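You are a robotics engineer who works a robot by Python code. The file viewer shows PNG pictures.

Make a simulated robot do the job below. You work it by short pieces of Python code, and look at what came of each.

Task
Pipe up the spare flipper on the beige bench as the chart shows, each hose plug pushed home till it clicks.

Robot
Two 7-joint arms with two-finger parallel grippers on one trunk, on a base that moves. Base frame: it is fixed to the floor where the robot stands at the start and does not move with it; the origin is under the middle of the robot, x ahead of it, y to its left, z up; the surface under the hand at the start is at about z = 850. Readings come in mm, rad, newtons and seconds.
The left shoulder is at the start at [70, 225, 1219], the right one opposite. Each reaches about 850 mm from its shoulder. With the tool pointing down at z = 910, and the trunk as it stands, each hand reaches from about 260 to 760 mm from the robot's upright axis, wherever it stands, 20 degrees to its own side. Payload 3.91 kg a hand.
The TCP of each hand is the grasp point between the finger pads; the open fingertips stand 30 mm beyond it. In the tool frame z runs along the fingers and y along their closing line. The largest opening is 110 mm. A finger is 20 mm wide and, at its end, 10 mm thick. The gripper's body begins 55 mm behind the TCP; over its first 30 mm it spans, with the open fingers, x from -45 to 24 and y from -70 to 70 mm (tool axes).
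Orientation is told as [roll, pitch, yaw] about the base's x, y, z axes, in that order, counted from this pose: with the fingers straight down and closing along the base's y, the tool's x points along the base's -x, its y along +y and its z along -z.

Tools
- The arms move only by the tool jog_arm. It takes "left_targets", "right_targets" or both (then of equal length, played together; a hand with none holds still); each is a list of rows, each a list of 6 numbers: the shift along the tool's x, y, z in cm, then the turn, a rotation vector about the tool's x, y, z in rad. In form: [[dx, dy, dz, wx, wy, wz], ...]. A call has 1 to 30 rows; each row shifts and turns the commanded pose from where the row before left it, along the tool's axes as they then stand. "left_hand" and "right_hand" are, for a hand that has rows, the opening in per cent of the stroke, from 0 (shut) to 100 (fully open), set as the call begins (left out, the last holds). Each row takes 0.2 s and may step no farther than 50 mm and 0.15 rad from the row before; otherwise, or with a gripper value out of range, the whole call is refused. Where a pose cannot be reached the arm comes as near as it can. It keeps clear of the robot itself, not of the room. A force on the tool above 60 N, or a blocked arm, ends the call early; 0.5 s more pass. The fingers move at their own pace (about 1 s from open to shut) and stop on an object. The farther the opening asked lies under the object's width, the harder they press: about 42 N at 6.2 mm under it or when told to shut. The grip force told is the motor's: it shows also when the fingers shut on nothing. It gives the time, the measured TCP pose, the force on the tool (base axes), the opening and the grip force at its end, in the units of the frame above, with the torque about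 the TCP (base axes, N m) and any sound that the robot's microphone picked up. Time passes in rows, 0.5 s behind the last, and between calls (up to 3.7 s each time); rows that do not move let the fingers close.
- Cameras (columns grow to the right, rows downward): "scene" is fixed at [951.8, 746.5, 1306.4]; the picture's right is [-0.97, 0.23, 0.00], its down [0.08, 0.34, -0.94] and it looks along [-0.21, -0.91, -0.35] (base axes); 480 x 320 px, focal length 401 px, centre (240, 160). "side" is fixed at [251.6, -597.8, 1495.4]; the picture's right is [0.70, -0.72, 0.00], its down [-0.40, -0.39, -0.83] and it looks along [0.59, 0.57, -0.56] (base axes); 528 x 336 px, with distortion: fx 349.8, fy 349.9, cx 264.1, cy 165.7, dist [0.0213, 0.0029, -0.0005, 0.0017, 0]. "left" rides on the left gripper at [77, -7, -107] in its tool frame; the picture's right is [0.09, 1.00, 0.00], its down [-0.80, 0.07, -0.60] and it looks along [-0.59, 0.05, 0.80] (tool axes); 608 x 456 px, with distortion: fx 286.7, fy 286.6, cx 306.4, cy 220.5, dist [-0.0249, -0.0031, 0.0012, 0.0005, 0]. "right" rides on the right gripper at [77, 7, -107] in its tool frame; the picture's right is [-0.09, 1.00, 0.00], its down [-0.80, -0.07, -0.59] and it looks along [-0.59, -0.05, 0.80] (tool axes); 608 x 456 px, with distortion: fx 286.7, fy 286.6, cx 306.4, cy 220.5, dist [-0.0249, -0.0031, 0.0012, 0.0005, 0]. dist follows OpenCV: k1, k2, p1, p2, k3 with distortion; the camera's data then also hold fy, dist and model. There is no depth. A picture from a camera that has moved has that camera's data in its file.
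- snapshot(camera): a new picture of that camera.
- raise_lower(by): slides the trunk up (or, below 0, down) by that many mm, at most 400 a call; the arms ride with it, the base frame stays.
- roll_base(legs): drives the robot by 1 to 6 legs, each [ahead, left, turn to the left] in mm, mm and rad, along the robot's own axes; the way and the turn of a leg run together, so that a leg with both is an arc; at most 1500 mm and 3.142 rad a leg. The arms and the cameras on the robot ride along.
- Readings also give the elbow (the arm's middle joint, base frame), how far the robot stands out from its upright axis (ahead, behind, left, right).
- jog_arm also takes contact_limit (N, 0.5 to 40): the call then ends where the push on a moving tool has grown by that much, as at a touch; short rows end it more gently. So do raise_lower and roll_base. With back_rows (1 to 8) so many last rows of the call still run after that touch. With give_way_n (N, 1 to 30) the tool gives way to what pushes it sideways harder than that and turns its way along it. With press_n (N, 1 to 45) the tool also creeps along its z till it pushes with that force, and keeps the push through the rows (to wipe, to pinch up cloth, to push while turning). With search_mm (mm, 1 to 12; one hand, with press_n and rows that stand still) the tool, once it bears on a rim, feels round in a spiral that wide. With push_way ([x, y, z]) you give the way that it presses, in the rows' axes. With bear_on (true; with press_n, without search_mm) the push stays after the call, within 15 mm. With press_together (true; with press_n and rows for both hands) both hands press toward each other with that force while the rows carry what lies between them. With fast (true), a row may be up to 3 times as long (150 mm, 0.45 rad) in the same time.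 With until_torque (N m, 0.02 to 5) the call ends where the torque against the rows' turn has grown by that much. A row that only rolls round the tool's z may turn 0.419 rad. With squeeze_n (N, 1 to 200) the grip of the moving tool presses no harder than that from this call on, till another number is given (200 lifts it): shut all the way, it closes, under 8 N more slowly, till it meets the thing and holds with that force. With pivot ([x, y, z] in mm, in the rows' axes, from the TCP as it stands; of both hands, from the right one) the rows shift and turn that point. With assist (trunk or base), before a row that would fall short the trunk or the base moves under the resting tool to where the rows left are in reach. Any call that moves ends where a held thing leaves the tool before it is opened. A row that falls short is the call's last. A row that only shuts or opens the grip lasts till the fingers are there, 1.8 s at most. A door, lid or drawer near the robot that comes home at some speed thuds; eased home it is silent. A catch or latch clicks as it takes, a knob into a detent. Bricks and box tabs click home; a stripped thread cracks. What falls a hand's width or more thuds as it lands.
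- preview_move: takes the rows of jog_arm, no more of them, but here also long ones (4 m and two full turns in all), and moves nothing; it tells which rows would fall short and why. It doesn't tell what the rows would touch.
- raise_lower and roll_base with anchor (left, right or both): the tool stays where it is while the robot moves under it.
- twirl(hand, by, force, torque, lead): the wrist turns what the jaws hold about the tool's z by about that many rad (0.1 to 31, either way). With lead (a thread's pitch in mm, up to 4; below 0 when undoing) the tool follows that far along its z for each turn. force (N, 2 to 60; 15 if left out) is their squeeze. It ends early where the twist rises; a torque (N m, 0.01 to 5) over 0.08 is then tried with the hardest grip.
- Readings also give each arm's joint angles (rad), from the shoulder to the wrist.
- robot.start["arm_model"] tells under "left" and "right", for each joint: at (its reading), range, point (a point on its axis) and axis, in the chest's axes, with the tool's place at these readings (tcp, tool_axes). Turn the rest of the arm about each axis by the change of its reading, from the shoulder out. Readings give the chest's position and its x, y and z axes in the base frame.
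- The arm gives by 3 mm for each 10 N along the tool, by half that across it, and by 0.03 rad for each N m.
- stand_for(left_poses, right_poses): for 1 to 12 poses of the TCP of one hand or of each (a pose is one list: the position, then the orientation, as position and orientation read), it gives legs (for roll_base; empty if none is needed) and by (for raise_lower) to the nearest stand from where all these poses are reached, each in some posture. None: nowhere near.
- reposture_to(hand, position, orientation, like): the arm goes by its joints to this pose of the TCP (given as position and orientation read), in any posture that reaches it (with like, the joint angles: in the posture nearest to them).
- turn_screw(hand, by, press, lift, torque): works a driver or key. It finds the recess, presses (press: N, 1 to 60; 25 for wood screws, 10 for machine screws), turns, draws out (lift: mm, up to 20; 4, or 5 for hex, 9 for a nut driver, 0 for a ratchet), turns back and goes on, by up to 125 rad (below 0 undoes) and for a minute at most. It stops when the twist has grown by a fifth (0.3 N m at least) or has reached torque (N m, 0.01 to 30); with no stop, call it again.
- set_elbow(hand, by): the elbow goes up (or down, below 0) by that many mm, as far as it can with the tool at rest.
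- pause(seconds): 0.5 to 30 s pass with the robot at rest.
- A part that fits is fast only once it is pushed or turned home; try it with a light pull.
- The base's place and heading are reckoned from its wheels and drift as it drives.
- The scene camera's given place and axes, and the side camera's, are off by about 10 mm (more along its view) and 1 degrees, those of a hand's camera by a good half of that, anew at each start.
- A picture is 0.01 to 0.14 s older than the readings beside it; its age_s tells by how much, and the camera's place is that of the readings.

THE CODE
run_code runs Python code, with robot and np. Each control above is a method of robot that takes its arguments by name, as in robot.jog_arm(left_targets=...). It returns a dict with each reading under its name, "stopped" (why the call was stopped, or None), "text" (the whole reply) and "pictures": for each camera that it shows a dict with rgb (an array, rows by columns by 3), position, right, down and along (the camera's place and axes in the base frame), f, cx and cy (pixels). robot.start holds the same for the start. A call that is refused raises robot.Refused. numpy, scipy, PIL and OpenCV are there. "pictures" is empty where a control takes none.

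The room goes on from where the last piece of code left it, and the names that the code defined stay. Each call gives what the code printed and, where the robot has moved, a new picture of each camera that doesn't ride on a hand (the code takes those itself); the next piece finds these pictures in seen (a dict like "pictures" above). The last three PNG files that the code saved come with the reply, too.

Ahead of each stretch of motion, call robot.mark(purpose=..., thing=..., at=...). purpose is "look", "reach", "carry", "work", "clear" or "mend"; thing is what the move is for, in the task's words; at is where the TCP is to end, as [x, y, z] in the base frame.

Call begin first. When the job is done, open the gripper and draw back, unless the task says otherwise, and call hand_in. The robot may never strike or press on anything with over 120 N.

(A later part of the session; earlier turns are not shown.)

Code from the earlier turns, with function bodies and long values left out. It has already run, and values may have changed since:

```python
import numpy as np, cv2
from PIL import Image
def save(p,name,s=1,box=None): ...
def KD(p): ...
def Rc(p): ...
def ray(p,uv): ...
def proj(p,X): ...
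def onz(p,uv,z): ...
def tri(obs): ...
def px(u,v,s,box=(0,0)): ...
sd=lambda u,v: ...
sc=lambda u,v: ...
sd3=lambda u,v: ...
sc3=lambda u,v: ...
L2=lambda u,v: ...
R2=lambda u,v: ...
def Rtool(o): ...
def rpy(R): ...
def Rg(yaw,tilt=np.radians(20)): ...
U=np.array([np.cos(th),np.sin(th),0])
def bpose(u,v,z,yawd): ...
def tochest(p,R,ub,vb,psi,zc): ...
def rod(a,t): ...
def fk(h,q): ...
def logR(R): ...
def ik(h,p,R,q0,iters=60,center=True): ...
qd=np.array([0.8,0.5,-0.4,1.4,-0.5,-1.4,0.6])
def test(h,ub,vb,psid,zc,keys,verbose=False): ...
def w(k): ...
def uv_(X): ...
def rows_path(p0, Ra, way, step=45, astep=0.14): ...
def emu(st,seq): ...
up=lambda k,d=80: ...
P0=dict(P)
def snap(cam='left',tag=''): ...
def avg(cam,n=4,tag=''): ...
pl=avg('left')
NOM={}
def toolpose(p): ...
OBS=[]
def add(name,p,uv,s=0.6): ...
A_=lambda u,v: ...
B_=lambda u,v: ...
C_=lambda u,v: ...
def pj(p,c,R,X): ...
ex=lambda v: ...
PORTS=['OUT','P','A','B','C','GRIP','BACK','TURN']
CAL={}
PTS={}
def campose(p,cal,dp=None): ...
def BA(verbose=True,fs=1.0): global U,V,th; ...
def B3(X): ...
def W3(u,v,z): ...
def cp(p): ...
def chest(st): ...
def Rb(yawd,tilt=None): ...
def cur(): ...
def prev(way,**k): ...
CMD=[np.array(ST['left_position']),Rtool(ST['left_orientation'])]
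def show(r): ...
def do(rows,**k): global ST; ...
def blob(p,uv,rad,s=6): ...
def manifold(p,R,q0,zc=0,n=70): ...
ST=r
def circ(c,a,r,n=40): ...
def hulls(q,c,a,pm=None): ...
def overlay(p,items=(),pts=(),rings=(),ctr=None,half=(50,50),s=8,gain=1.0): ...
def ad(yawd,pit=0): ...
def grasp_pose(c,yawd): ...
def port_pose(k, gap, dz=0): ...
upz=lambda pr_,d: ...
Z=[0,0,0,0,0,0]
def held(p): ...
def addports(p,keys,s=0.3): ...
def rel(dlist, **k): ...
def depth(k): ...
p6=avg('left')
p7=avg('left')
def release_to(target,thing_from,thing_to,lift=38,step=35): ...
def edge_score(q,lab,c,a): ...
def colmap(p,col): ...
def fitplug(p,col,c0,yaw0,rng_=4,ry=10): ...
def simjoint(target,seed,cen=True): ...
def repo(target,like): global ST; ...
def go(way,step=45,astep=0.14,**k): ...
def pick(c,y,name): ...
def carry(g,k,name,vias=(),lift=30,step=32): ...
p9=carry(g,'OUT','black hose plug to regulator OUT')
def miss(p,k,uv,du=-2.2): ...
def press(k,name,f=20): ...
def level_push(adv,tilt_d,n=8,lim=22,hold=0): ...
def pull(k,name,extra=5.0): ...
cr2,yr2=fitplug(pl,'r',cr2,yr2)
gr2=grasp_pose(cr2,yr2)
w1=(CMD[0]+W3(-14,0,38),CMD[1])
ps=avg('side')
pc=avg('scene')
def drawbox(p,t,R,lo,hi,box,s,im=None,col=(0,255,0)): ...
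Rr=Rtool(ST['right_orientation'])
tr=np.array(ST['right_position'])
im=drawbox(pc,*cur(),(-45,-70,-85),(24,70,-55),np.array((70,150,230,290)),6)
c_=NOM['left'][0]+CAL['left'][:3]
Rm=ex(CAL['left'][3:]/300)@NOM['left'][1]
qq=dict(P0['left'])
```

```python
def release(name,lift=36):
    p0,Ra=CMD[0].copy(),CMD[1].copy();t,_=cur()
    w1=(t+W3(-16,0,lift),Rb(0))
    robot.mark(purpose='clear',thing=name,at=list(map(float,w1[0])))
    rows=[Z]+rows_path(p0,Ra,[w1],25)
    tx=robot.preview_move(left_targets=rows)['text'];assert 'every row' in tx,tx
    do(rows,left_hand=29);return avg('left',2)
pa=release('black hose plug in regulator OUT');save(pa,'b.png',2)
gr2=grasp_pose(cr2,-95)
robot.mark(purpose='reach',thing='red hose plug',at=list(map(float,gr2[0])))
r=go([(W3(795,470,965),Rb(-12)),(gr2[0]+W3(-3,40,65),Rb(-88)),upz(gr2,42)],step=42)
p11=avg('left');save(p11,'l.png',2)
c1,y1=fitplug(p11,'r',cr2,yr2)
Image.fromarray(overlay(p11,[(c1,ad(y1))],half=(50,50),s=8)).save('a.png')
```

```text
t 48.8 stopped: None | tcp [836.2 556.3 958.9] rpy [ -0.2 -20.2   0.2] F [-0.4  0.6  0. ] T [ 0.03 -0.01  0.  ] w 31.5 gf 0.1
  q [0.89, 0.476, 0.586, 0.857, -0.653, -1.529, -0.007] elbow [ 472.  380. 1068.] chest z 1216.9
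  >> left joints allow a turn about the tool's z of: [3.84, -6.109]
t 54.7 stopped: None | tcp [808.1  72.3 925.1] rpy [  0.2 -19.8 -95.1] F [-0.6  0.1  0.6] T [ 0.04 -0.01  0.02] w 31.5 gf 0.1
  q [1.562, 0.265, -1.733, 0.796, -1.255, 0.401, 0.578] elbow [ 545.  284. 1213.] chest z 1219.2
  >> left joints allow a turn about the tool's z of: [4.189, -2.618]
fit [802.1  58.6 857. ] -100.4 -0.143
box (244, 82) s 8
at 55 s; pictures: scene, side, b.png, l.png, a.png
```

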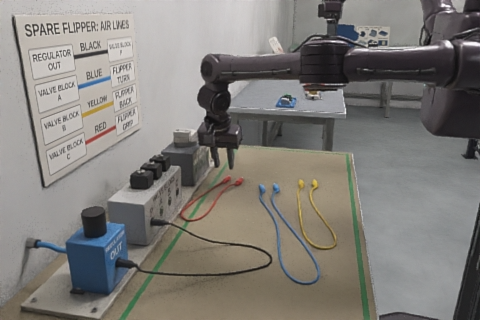

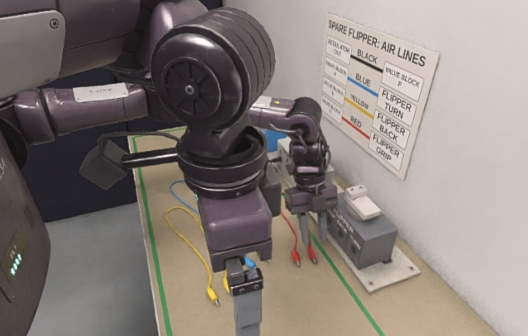

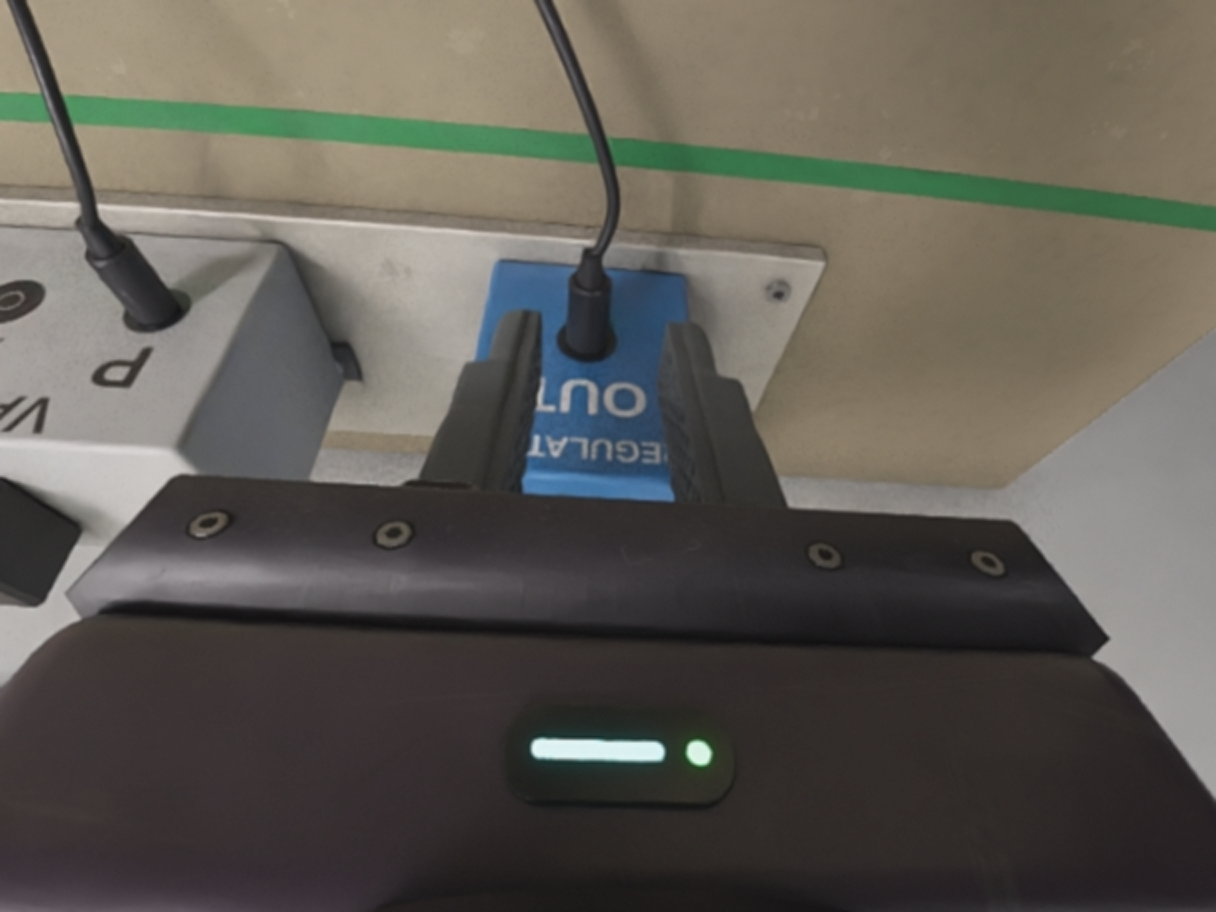

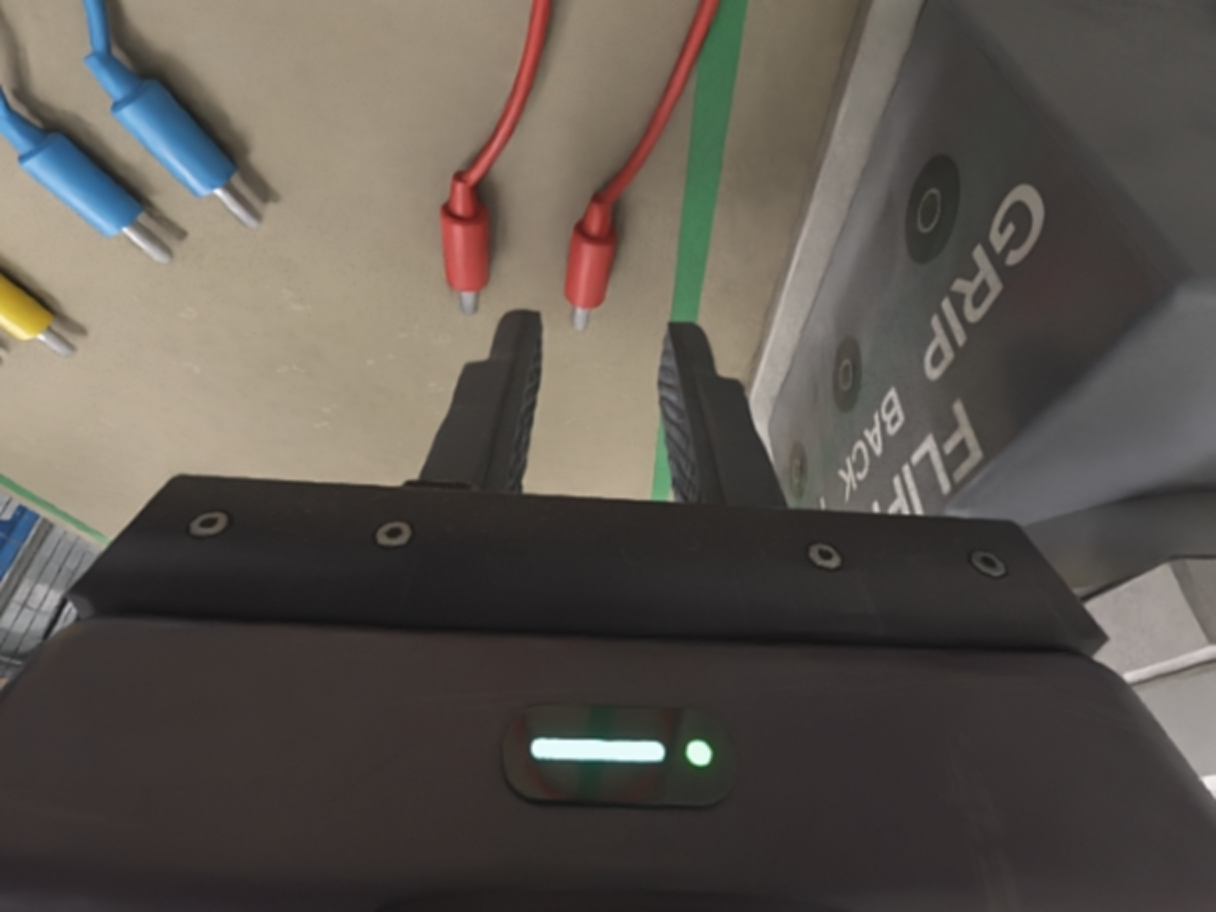

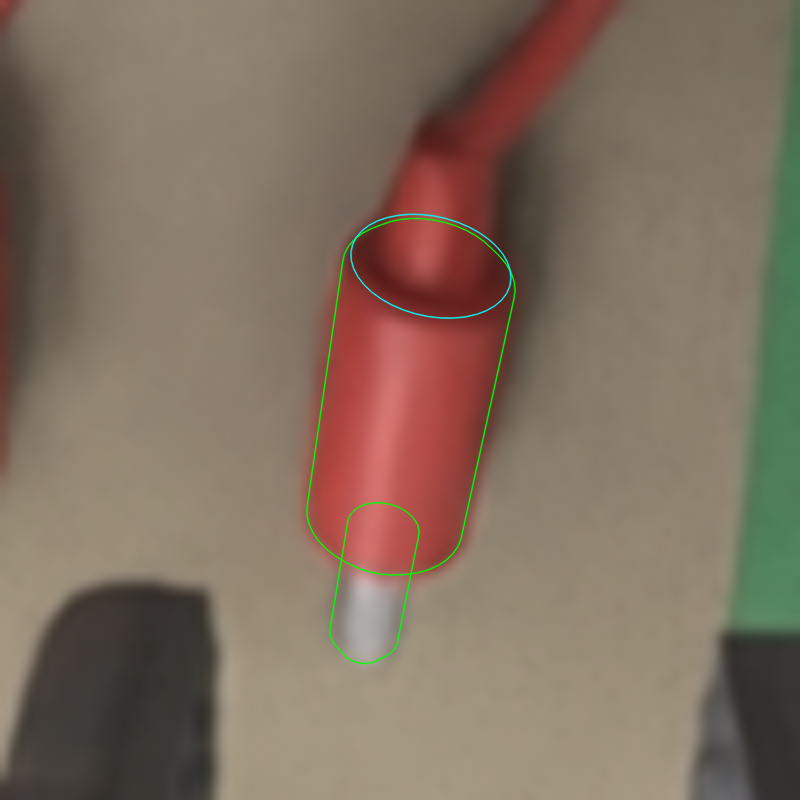

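```python
def sync(p):
    t,R=toolpose(p)
    if 'dp' in p: t=t+p['dp'][:3];R=ex(p['dp'][3:]/300)@R
    print('sync',B3(t-CMD[0]).round(1),np.degrees(B3(logR(R@CMD[1].T))).round(2));CMD[0],CMD[1]=t.copy(),R.copy()
ims=[overlay(p11,rings=[PTS[k]],ctr=proj(cp(p11),PTS[k])[0],half=(25,35),s=8,gain=1.8) for k in ('GRIP','BACK','TURN')]
Image.fromarray(np.hstack(ims)).save('a.png')
cb2,yb2=fitplug(p11,'b',W3(694,100,857),-71);cb1,yb1=fitplug(p11,'b',W3(657.6,88,857),-70);cr1,yr1=fitplug(p11,'r',W3(764,66.6,857),-97)
Image.fromarray(overlay(p11,[(cb2,ad(yb2)),(cb1,ad(yb1))],ctr=(75,80),half=(75,60),s=8)).save('b.png')
```

```text
box (443, 66) s 8
box (400, 151) s 8
box (375, 199) s 8
fit [694.5  99.5 857. ] -70.7 -0.117
fit [658.8  87.3 857. ] -72.2 -0.117
fit [764.4  65.3 857. ] -100.4 -0.138
box (0, 20) s 8
at 55 s; pictures: a.png, b.png
```

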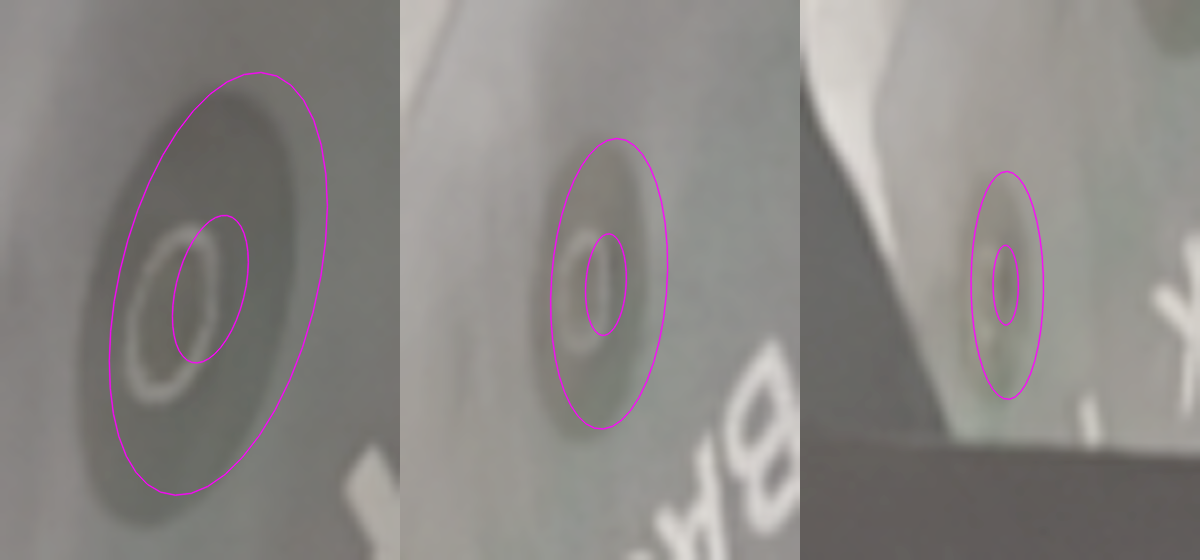

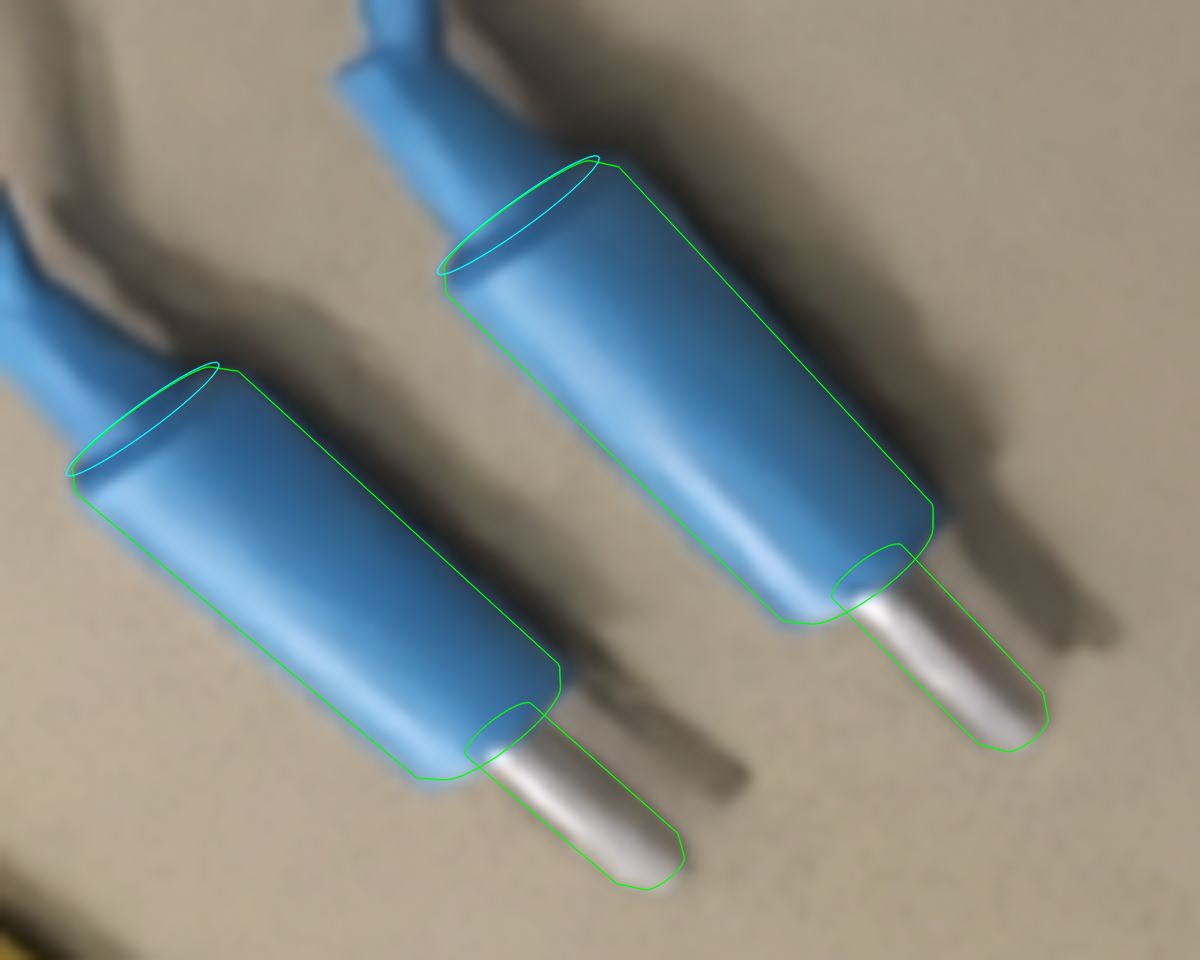

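```python
add('GRIP',p11,px(172,314,8,(443,66)),0.4);add('BACK',p11,px(585-400,291,8,(400,151)),0.5);add('TURN',p11,px(986-800,293,8,(375,199)),0.8)
for k,c in (('b1',cb1),('b2',cb2),('r1',cr1),('r2',c1)): add(k,p11,proj(cp(p11),c)[0],0.7)
add('OUT',p9,px(478,634,10,(250,150)),0.3);add('screwFL',p9,px(798,362,2),0.5)
addports(p7,['A','B','C','OUT'])
BA()
print()
miss(p6,'P',px(443,628,10,(250,150)),0);miss(p9,'OUT',px(478,634,10,(250,150)),0)
c,a=held(p7);print('seated P',B3(PTS['P']-(c+13*a)))
sync(p11)
c1,y1=fitplug(p11,'r',c1,y1);cr1,yr1=fitplug(p11,'r',cr1,yr1)
```

```text
A [-0.36 -0.88] [25.9 38. ] [25.4 36.3]
B [ 0.07 -0.79] [24.4 40.7] [23.8 39.4]
C [ 0.57 -0.72] [22.2 43.8] [21.8 42.4]
OUT [-1.97 -1.02] [20.2 38.5] [19.3 36.7]
  fing [10, -55, 30] [ 0.8 -0.1]
  fing [-10, -55, 30] [1.3 0.3]
  fing [10, 55, 30] [-0.4 -0.4]
  fing [-10, 55, 30] [-1.3  1.3]
  fing [10, -15.95, 30] [1.8 0.5]
  fing [10, 15.95, 30] [-1.  -0.9]
  fing [-10, 15.95, 30] [-0.9  0.7]
cost 44.33355590767316 453 th -25.55042792652865
left [-4.89  2.01 -1.91 -4.12 -0.01  0.91]
right [ 2.66  1.07  3.04  0.59 -1.06  3.12]
scene [14.31 -7.18  2.26  1.67  2.52 -2.79]
side [ 0.84  0.04 -1.09  0.7  -1.85 -7.11]
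odo [ 2.45 -1.01 -2.89]
dp left0 [ 0.1  0.1 -0.   0.  -0.1  0. ]
dp right0 [-0.1 -0.1 -0.1 -0.1  0.1 -0.1]
dp 2 [ 0.1  0.   0.2  0.1 -0.1 -0. ]
dp 1 [-0.  -0.1  0.2 -0.  -0.1 -0.1]
dp 3 [ 0.1  0.  -1.4  0.1  0.1 -0. ]
dp 4 [-0.  -0.6 -0.1 -0.1 -0.1  0. ]
dp 7 [ 0.2  0.1  0.  -0.   0.   0.1]
dp 8 [-0.3 -0.6  0.1 -0.1  0.  -0.1]
dp 18 [0.3 0.5 0.2 0.1 0.1 0.1]
dp 13 [-0.3  0.7 -0.3  0.1 -0.   0. ]
dp 9 [-0.1  0.1  0.8  0.1 -0.1 -0.1]
A [875.2 358.3 898.6]; B [875.2 308.4 898.6]; BACK [875.2  57.7 898.6]; C [875.3 258.6 898.6]; GRIP [875.1 109.7 898.5]; OUT [875.2 553.1 898.6]; P [875.2 408.2 898.7]; TURN [875.2   5.7 898.7]; b1 [657.2  89.2 856.2]; b1t [666.5  62.7 855. ]; b2 [693.4 101.5 856.4]; b2t [702.8  74.9 854.9]; flTopFL [875.4 136.1 953.5]; k1 [682.  509.4 859.1]; k1t [683.2 538.7 855.9]; k2 [719.8 508.  857.3]; k2t [722.4 535.5 856.3]; platecorner [866.1 -77.6 855.8]; r1 [763.9  67.5 856.6]; r1t [760.2  40.  854.5]; r2 [802.   60.9 856.5]; r2t [798.8  33.1 855.8]; regTopFL [875.2 588.5 952.9]; regTopFR [874.8 516.1 952.6]; screwFL [879.7 628.1 860.2]; screwFR [880.  -61.5 860.2]; tapeBR [ 834.9 -250.6  849.1]; tapeFR [ 457.1 -250.6  854.4]; vTopFR [875.8 228.2 952.6]; y1 [553.6  38.7 858.5]; y1t [559.2   9.5 858.2]; y2 [592.   45.8 857. ]; y2t [597.4  17.9 855.2]; 
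gap 2.0 miss v,z [-2.06  0.81] axis [ 1.     0.005 -0.011]
gap 6.4 miss v,z [ 0.28 -1.94] axis [1.    0.005 0.001]
seated P [ 1.434  0.035 -1.427]
sync [4.3 1.3 1. ] [ 0.17 -0.1   0.01]
fit [802.  61. 857.] -100.5 -0.142
fit [764.2  67.7 857. ] -100.3 -0.137
at 55 s; pictures: none, as the robot has not moved
```

```python
def miss(p,k,uv,du=-1.7):
    q=cp(p);o,d=ray(q,uv);u0=PTS[k]@U+du
    H=o+d*(u0-o@U)/(d@U);c,a=held(p);tip=c+27*a;gap=(u0-tip@U)/(a@U)
    e=B3(H-(tip+a*gap));print('gap',round(gap,1),'miss v,z',e[1:].round(2),'axis',B3(a).round(3));return gap,e
def view(p,k,name='a.png'):
    Image.fromarray(overlay(p,[held(p)],rings=[PTS[k]],ctr=(300,200),half=(50,50),s=10,gain=1.5)).save(name);save(p,'l.png',2)
g=pick(c1,-98,'red hose plug')
p12=carry(g,'C','red hose plug to valve block C',lift=32)
view(p12,'C')
```

```text
t 55.8 stopped: None | tcp [801.   72.5 882.3] rpy [  0.1 -20.2 -97.9] F [-0.1 -0.4  1.2] T [-0.01  0.06  0.  ] w 31.5 gf 0.3
  q [1.491, 0.234, -1.763, 0.744, -1.196, 0.41, 0.51] elbow [ 547.  278. 1193.] chest z 1217.8
  >> left joints allow a turn about the tool's z of: [4.189, -2.793]
t 56.6 stopped: None | tcp [801.9  70.9 881.2] rpy [  0.1 -20.2 -97.9] F [ 0.3 -0.4  2.7] T [ 0.01 -0.02 -0.03] w 12.1 gf 41.8
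  q [1.491, 0.23, -1.766, 0.737, -1.196, 0.414, 0.506] elbow [ 545.  276. 1193.] chest z 1217.8
  >> left joints allow a turn about the tool's z of: [4.189, -2.793]
t 60.3 stopped: None | tcp [826.6 258.9 922.9] rpy [ -0.4 -20.1   0.2] F [ 0.1 -0.7  0.4] T [-0.02  0.02 -0.03] w 12.1 gf 41.8
  q [1.405, 0.744, -1.436, 1.257, -1.241, -0.302, 2.086] elbow [ 493.  419. 1182.] chest z 1218.7
  >> left joints allow a turn about the tool's z of: [5.585, -1.047]
box (250, 150) s 10
at 60 s; pictures: scene, side, a.png, l.png
```

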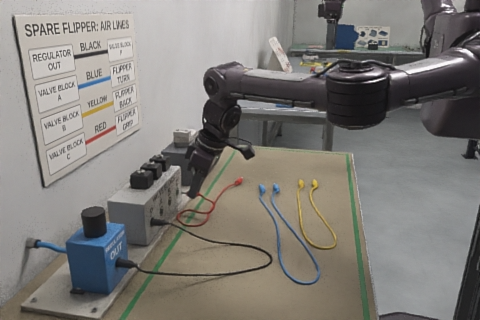

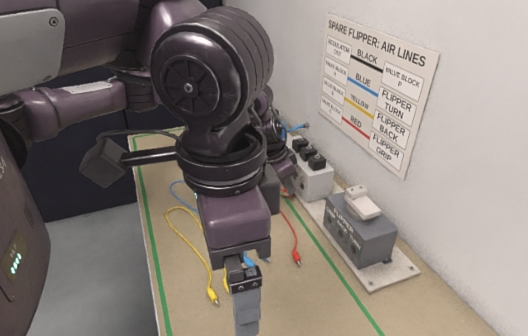

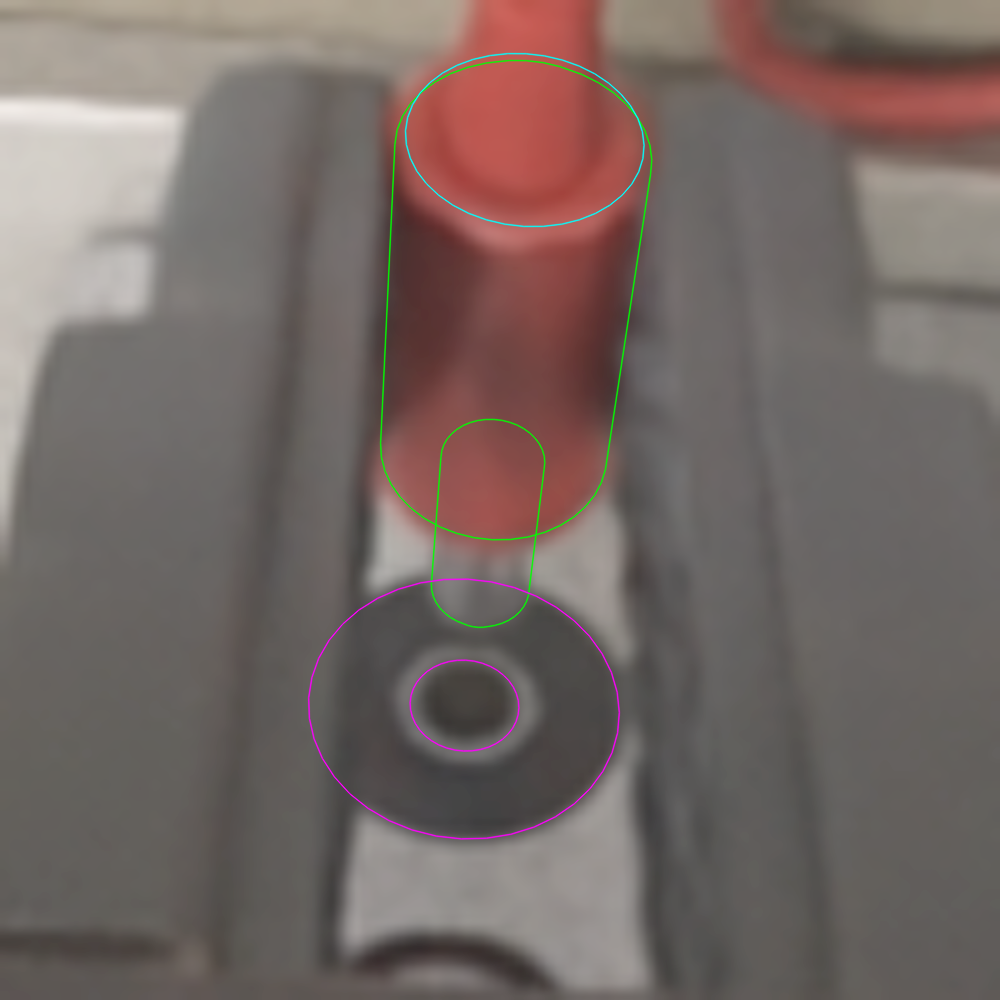

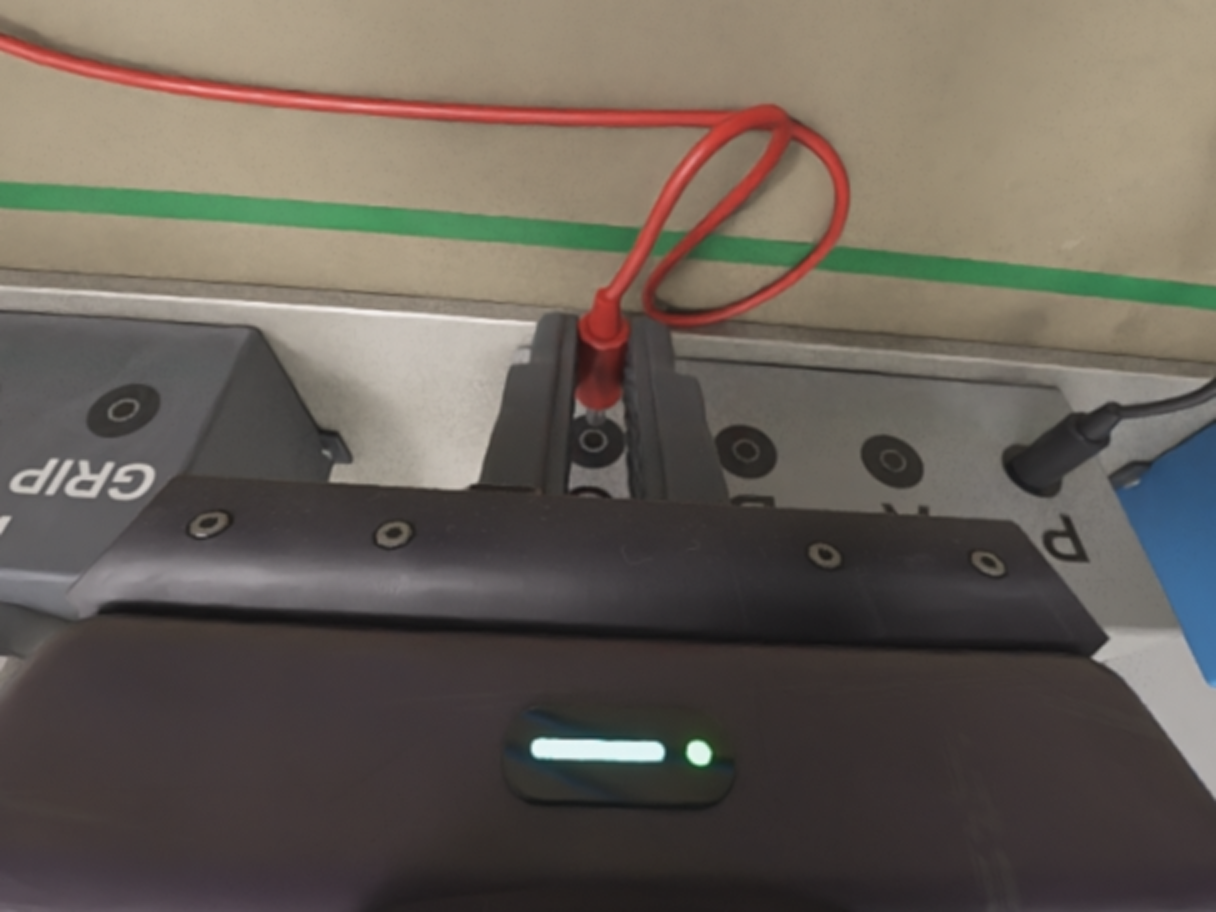

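```python
addports(p12,['A','B','GRIP']);add('C',p12,px(467,703,10,(250,150)),0.3)
BA(False);print(p12['dp'],B3(PTS['C']))
gap,e=miss(p12,'C',px(467,703,10,(250,150)))
sync(p12)
```

```text
A [ 0.13 -0.  ] [23.3 33.8] [22.4 32.1]
B [-7.96  0.39] [41.8 43.8] [24.6 31.2]
GRIP [2.48 0.21] [23.5 39.1] [22.6 37.5]
[-0.604  0.095  0.404 -0.154  0.066 -0.15 ] [875.559 257.639 898.634]
gap 8.8 miss v,z [-0.11  1.86] axis [1.    0.    0.002]
sync [-4.   0.2 -2.4] [-0.47 -0.12  0.07]
at 60 s; pictures: none, as the robot has not moved
```

```python
OBS[:]=[o for o in OBS if not(o[0]=='B' and o[1] is p12)]
add('B',p12,px(745,451,2),0.5)
BA(False);print(p12['dp'],[(k,B3(PTS[k]).round(1)) for k in PORTS])
gap,e=miss(p12,'C',px(467,703,10,(250,150)));sync(p12)
def enter(k,name,gap,e,dep=7.0):
    robot.mark(purpose='work',thing=name,at=list(map(float,CMD[0]+W3(gap+14,e[1],e[2]))))
    a=max(gap-2.5,0.5);n=int(np.ceil((gap+dep-a)/2.5))
    r=rel([(a/2,e[1]*.6,e[2]*.6),(a/2,e[1]*.4,e[2]*.4)]+[((gap+dep-a)/n,0,0)]*n,contact_limit=7);print('depth',depth(k));return r
r=enter('C','red hose plug into valve block C',gap,e)
```

```text
[-0.519 -0.212  0.32  -0.114  0.041 -0.141] [('OUT', array([875.5, 552.5, 898.6])), ('P', array([875.5, 407.6, 898.7])), ('A', array([875.5, 357.7, 898.7])), ('B', array([875.5, 307.6, 898.6])), ('C', array([875.6, 257.7, 898.5])), ('GRIP', array([875.5, 109.3, 898.5])), ('BACK', array([875.6,  57.2, 898.5])), ('TURN', array([875.5,   5.1, 898.7]))]
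gap 8.7 miss v,z [-0.13  1.94] axis [1.    0.    0.002]
sync [ 0.2 -0.2 -0.1] [ 0.01 -0.    0.  ]
t 61.8 stopped: None | tcp [840.7 258.1 923.8] rpy [ -0.3 -19.8   0.2] F [-3.2  0.6 -2. ] T [-0.    0.19  0.01] w 12.1 gf 41.8
  q [1.417, 0.696, -1.44, 1.166, -1.239, -0.288, 2.046] elbow [ 504.  407. 1183.] chest z 1218.6
  >> left joints allow a turn about the tool's z of: [5.585, -1.047]
depth [ 3.8  0.3 -0.4]
at 62 s; pictures: scene, side
```

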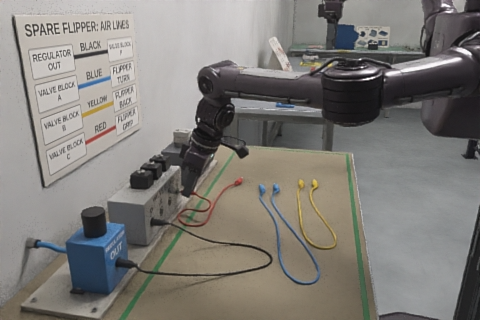

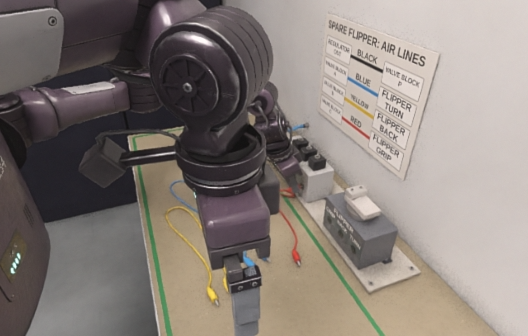

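```python
def home(k,adv=13.5):
    r=level_push(adv,21,n=9,lim=24);print('depth',depth(k));return r
r=home('C')
```

```text
t 64.0 stopped: None | tcp [850.8 257.9 924.4] rpy [  0.4 -20.2  -0.3] F [-9.4 -0.1 -1.5] T [0.   0.32 0.  ] w 12.1 gf 42.1
  q [1.424, 0.66, -1.447, 1.1, -1.23, -0.29, 2.012] elbow [ 508.  397. 1181.] chest z 1218.1
  >> left joints allow a turn about the tool's z of: [5.585, -1.222]
  >> heard: snap
depth [14.1  0.3  0.5]
at 64 s; pictures: scene, side
```

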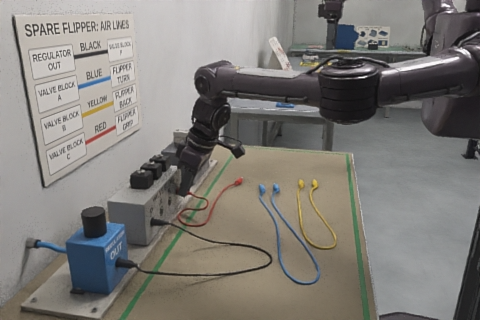

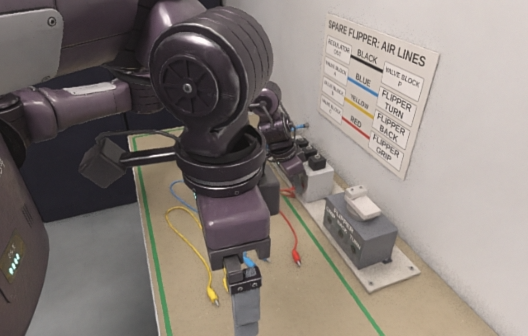

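```python
def pull(k,name,extra=5.0,kk=2.4):
    F=B3(ST['left_contact_force'])[0];d=(extra-F)/kk;n=max(3,int(np.ceil(d/2)))
    robot.mark(purpose='work',thing=name+', light pull',at=list(map(float,cur()[0]-1*U)))
    d0=depth(k);r=rel([(-d/n,0,0)]*n+[(0,0,0)]*2);print('depth',d0,'->',depth(k));return r
r=pull('C','red hose plug in valve block C')
seat=lambda k:(PTS[k]-13*U,U)
ims=[overlay(p,[seat(k)],rings=[PTS[k]],ctr=proj(cp(p),PTS[k]-15*U)[0],half=(40,40),s=6,gain=1.6) for p,k in ((p12,'P'),(pa,'P'),(pa,'OUT'))]
Image.fromarray(np.hstack([i[:480,:480] for i in ims])).save('a.png')
```

```text
t 65.3 stopped: None | tcp [850.5 257.9 924. ] rpy [  0.4 -21.   -0.1] F [1.3 0.1 0.1] T [-0.01  0.06  0.  ] w 12.1 gf 42.0
  q [1.417, 0.679, -1.442, 1.138, -1.22, -0.304, 2.028] elbow [ 505.  403. 1184.] chest z 1217.8
  >> left joints allow a turn about the tool's z of: [5.585, -1.047]
depth [14.1  0.3  0.5] -> [14.1  0.3  0.6]
box (490, 182) s 6
box (23, 97) s 6
box (253, 113) s 6
at 65 s; pictures: scene, side, a.png
```

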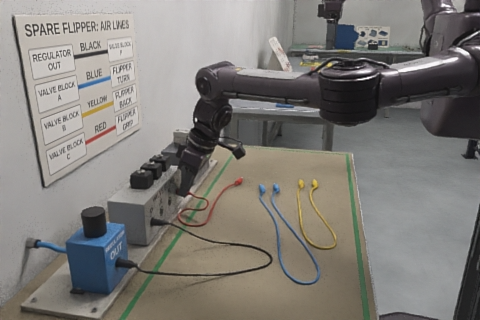

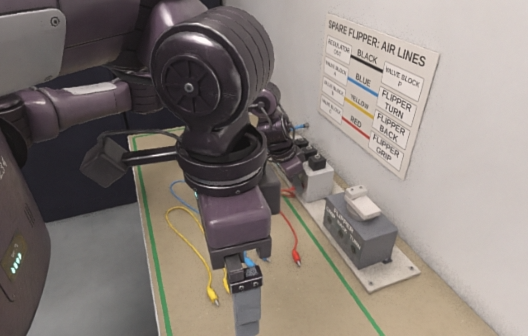

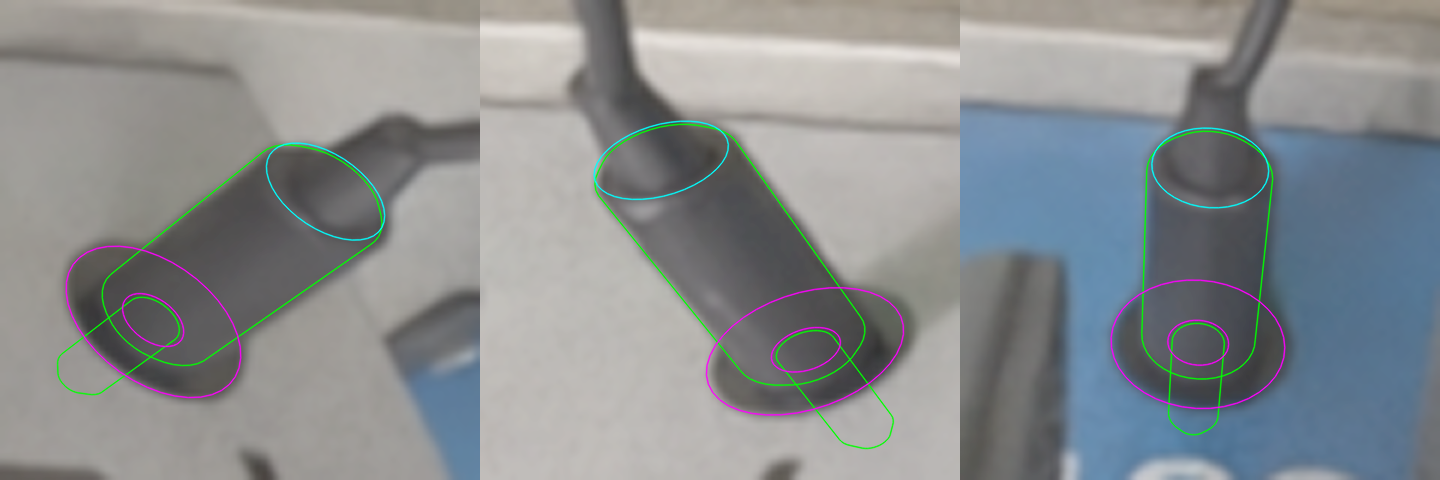

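```python
d0=depth('C');r=rel([(-1,0,0)]*2+[(0,0,0)]*2);print(depth('C'))
assert B3(ST['left_contact_force'])[0]>3.5 and abs(depth('C')[0]-d0[0])<1.5
pa=release('red hose plug in valve block C');save(pa,'b.png',2);sync(pa)
pc=avg('scene');ps=avg('side')
ims=[overlay(p,[(cr1,ad(yr1))],half=(25,25),s=10) for p in (pc,ps)];Image.fromarray(np.hstack(ims)).save('a.png')
```

```text
t 66.1 stopped: None | tcp [849.7 256.8 923.3] rpy [  0.2 -21.3  -0.2] F [ 7.1 -2.7 -2.1] T [-0.02  0.02 -0.04] w 12.1 gf 41.9
  q [1.415, 0.691, -1.44, 1.157, -1.215, -0.309, 2.032] elbow [ 505.  407. 1183.] chest z 1218.2
  >> left joints allow a turn about the tool's z of: [5.585, -1.047]
[13.5 -0.9  0.1]
t 69.2 stopped: None | tcp [836.5 257.6 958.2] rpy [  0.5 -20.2  -0.3] F [0.8 0.  0.3] T [-0.05  0.01 -0.02] w 32.3 gf 0.0
  q [1.463, 0.716, -1.401, 1.218, -1.326, -0.304, 2.08] elbow [ 501.  413. 1194.] chest z 1217.8
  >> left joints allow a turn about the tool's z of: [5.585, -1.047]
sync [ 2.1  0.5 -0.9] [ 0.44 -0.18 -0.08]
box (213, 155) s 10
box (270, 230) s 10
at 69 s; pictures: scene, side, b.png, a.png
```

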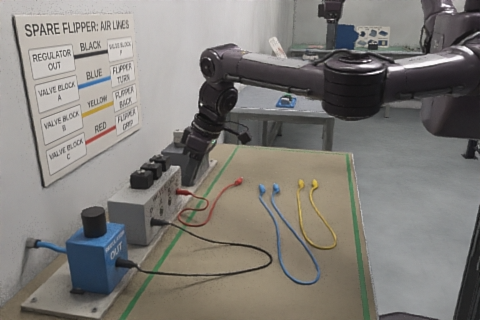

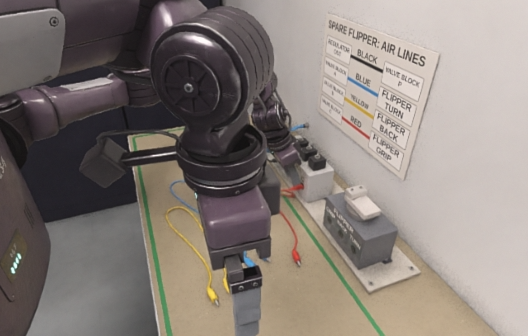

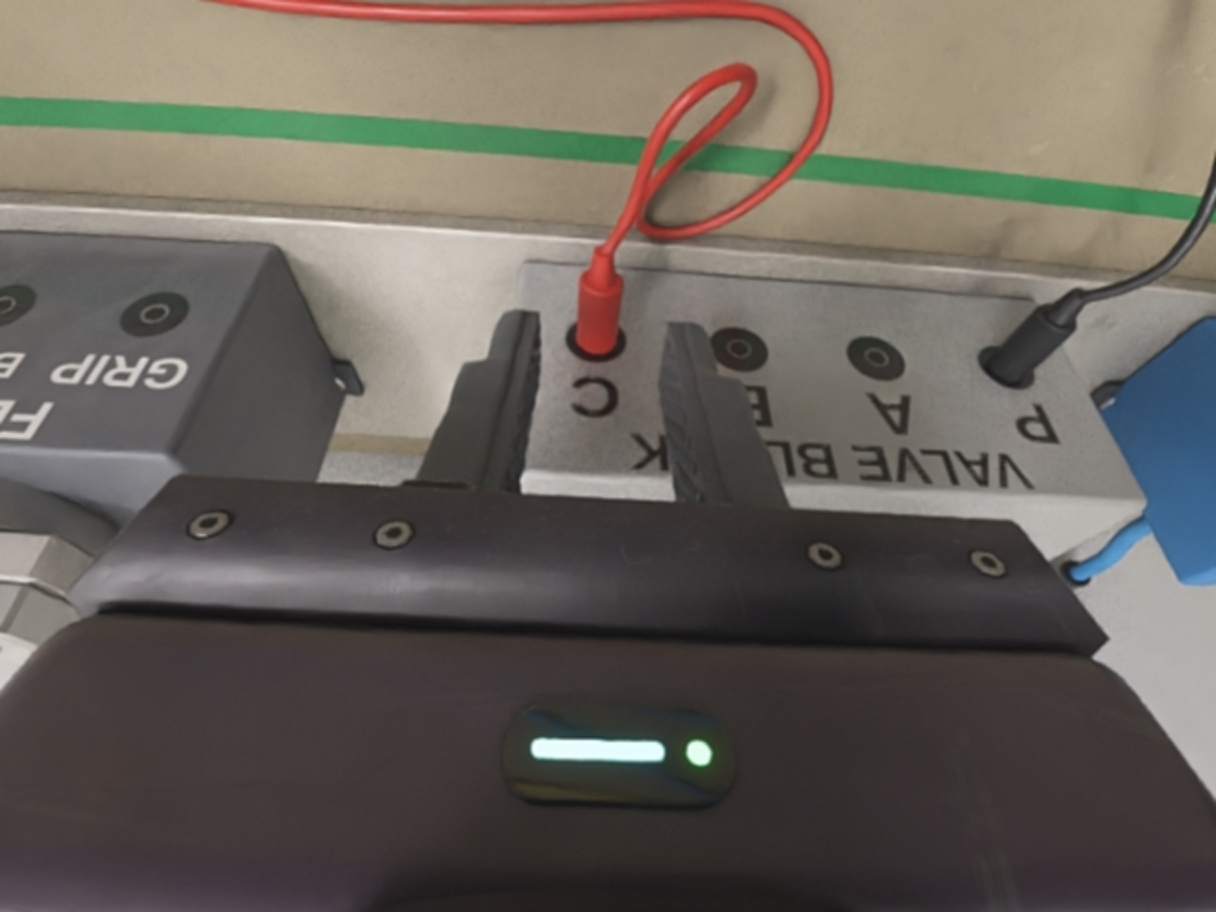

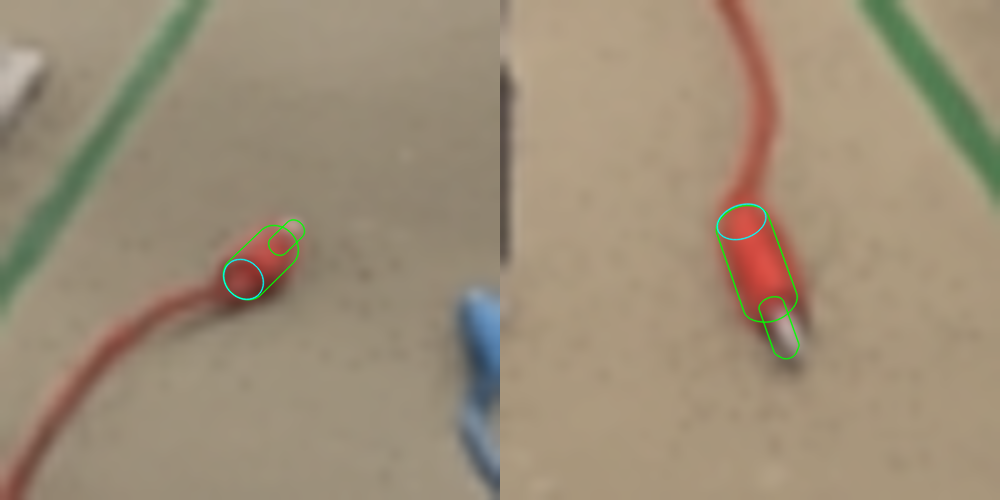

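```python
def approach(c,y,col,name,vias=(),step=42):
    g=grasp_pose(c,y)
    robot.mark(purpose='reach',thing=name,at=list(map(float,g[0])))
    go([*vias,upz(g,42)],step=step)
    p=avg('left');save(p,'l.png',2);sync(p)
    c1,y1=fitplug(p,col,c,y,6)
    Image.fromarray(overlay(p,[(c1,ad(y1))],half=(50,50),s=7)).save('a.png');return p,c1,y1
p13,c1,y1=approach(cr1,yr1,'r','second red hose plug',vias=[(W3(800,190,958),Rb(-35))])
```

```text
t 72.6 stopped: None | tcp [765.2  77.6 927.3] rpy [  -0.2  -20.2 -100.3] F [-0.6  0.6  0.1] T [-0.    0.01 -0.01] w 32.3 gf 0.0
  q [1.543, 0.414, -1.658, 1.084, -1.274, 0.319, 0.604] elbow [ 534.  326. 1207.] chest z 1217.5
  >> left joints allow a turn about the tool's z of: [4.189, -2.443]
sync [-1.6 -0.8  2. ] [-0.17  0.3  -0.03]
fit [765.2  67.6 857. ] -100.4 -0.136
box (256, 75) s 7
at 73 s; pictures: scene, side, l.png, a.png
```

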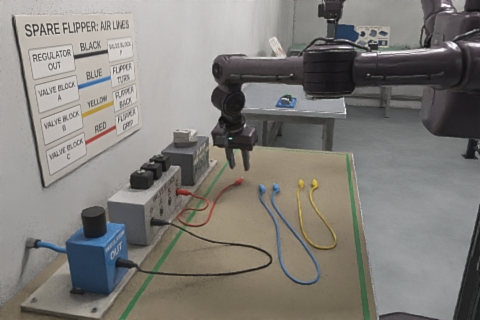

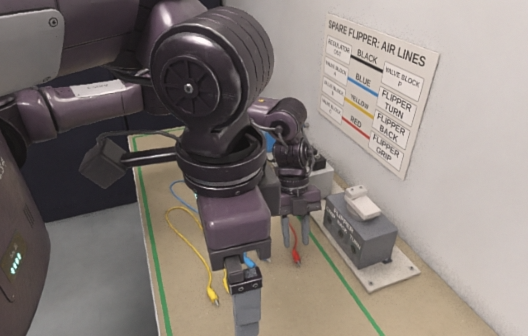

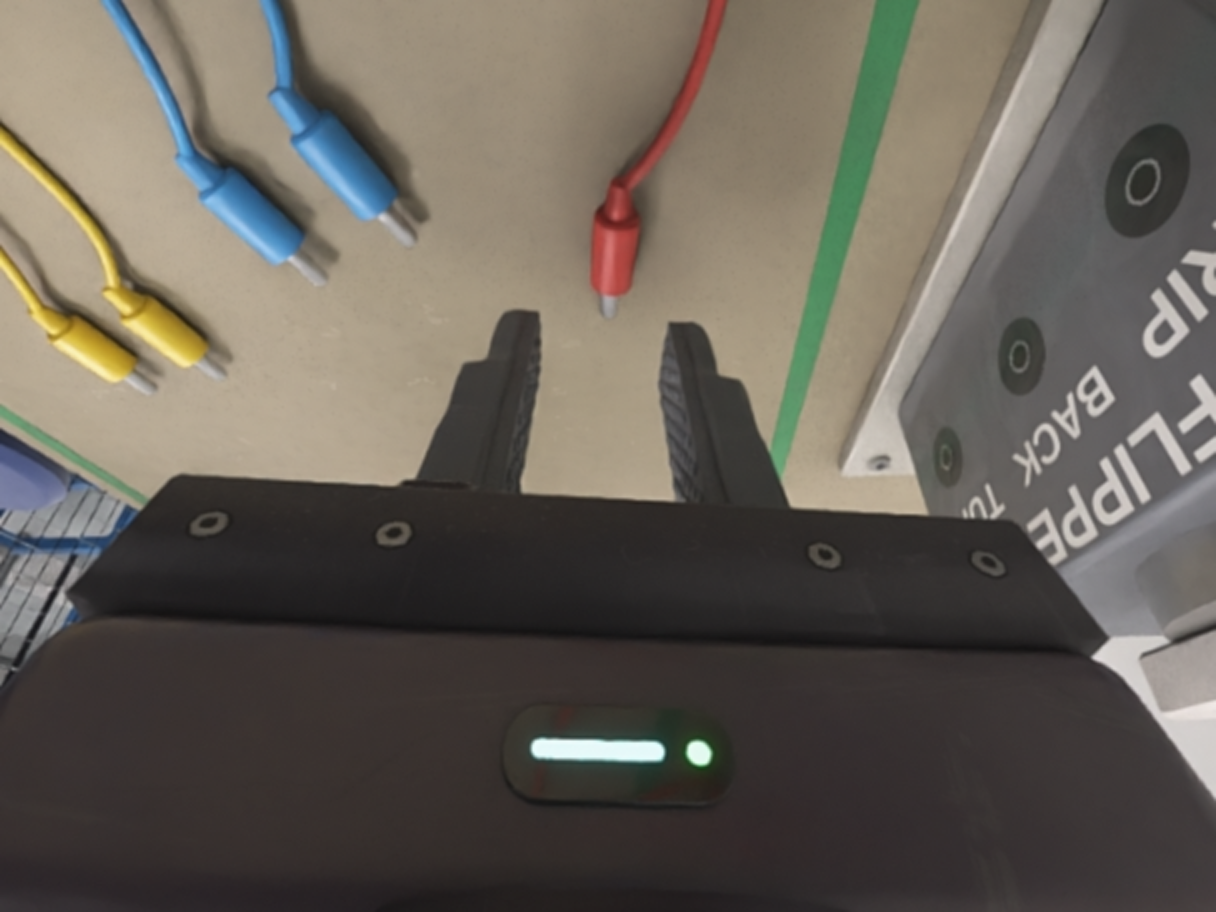

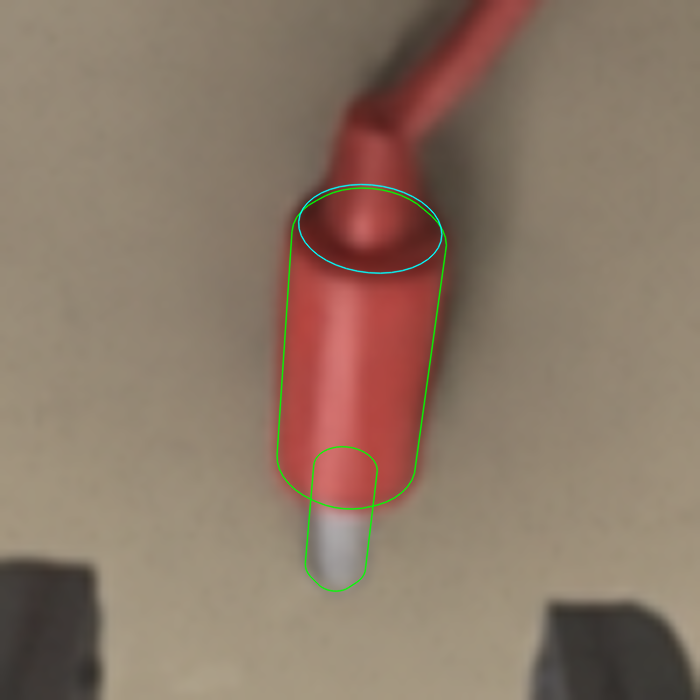

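```python
add('GRIP',p13,px(1143,182,2),0.6);add('BACK',p13,px(1020,356,2),0.5);add('TURN',p13,px(946,458,2),0.5);add('screwFR',p13,px(879,462,2),0.7)
add('r1',p13,proj(cp(p13),c1)[0],0.7)
BA(False);print(p13['dp'],[(k,B3(PTS[k]).round(1)) for k in PORTS[-3:]]);sync(p13)
c1,y1=fitplug(p13,'r',c1,y1,2,4)
cb2,yb2=fitplug(p13,'b',W3(694,101,857),-71);cb1,yb1=fitplug(p13,'b',W3(657.6,89,857),-70);cy2,yy2=fitplug(p13,'y',W3(592,46,857),-79);cy1,yy1=fitplug(p13,'y',W3(554,39,857),-79)
DZ=1.2
g=pick(c1,y1,'second red hose plug')
p14=carry(g,'GRIP','red hose plug to flipper GRIP',lift=32)
view(p14,'GRIP')
```

```text
[-0.119  0.205  0.437 -0.021 -0.007  0.056] [('GRIP', array([875.5, 109.5, 898.4])), ('BACK', array([875.6,  57.5, 898.4])), ('TURN', array([875.5,   5.1, 898.6]))]
sync [-0.2  0.1  0.4] [-0.   -0.    0.01]
fit [764.9  67.5 857. ] -100.4 -0.135
fit [694.  101.8 857. ] -70.6 -0.125
fit [658.3  89.6 857. ] -71.9 -0.123
fit [595.7  48.1 857. ] -76.7 -0.142
fit [558.7  41.6 857. ] -78.5 -0.162
t 73.7 stopped: None | tcp [769.3  78.9 881.9] rpy [   0.1  -20.1 -100.5] F [-0.8  0.6  3.2] T [ 0.05  0.04 -0.06] w 32.4 gf 0.7
  q [1.47, 0.384, -1.686, 1.011, -1.204, 0.298, 0.557] elbow [ 540.  322. 1189.] chest z 1217.5
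  >> left joints allow a turn about the tool's z of: [4.189, -2.618]
t 74.7 stopped: None | tcp [769.2  78.3 881.9] rpy [   0.   -20.1 -100.5] F [-0.8  0.5  2.3] T [0.07 0.07 0.  ] w 12.5 gf 41.8
  q [1.47, 0.379, -1.688, 1.004, -1.204, 0.302, 0.555] elbow [ 542.  320. 1187.] chest z 1217.5
  >> left joints allow a turn about the tool's z of: [4.189, -2.618]
t 78.3 stopped: None | tcp [829.6 110.3 924.1] rpy [ -0.1 -20.2   0.3] F [ 0.4  0.3 -0.3] T [-0.02  0.02 -0.02] w 12.5 gf 42.1
  q [1.429, 0.386, -1.442, 1.107, -1.309, -0.396, 2.295] elbow [ 536.  321. 1177.] chest z 1214.9
  >> left joints allow a turn about the tool's z of: [5.934, -4.014]
box (250, 150) s 10
at 78 s; pictures: scene, side, a.png, l.png
```

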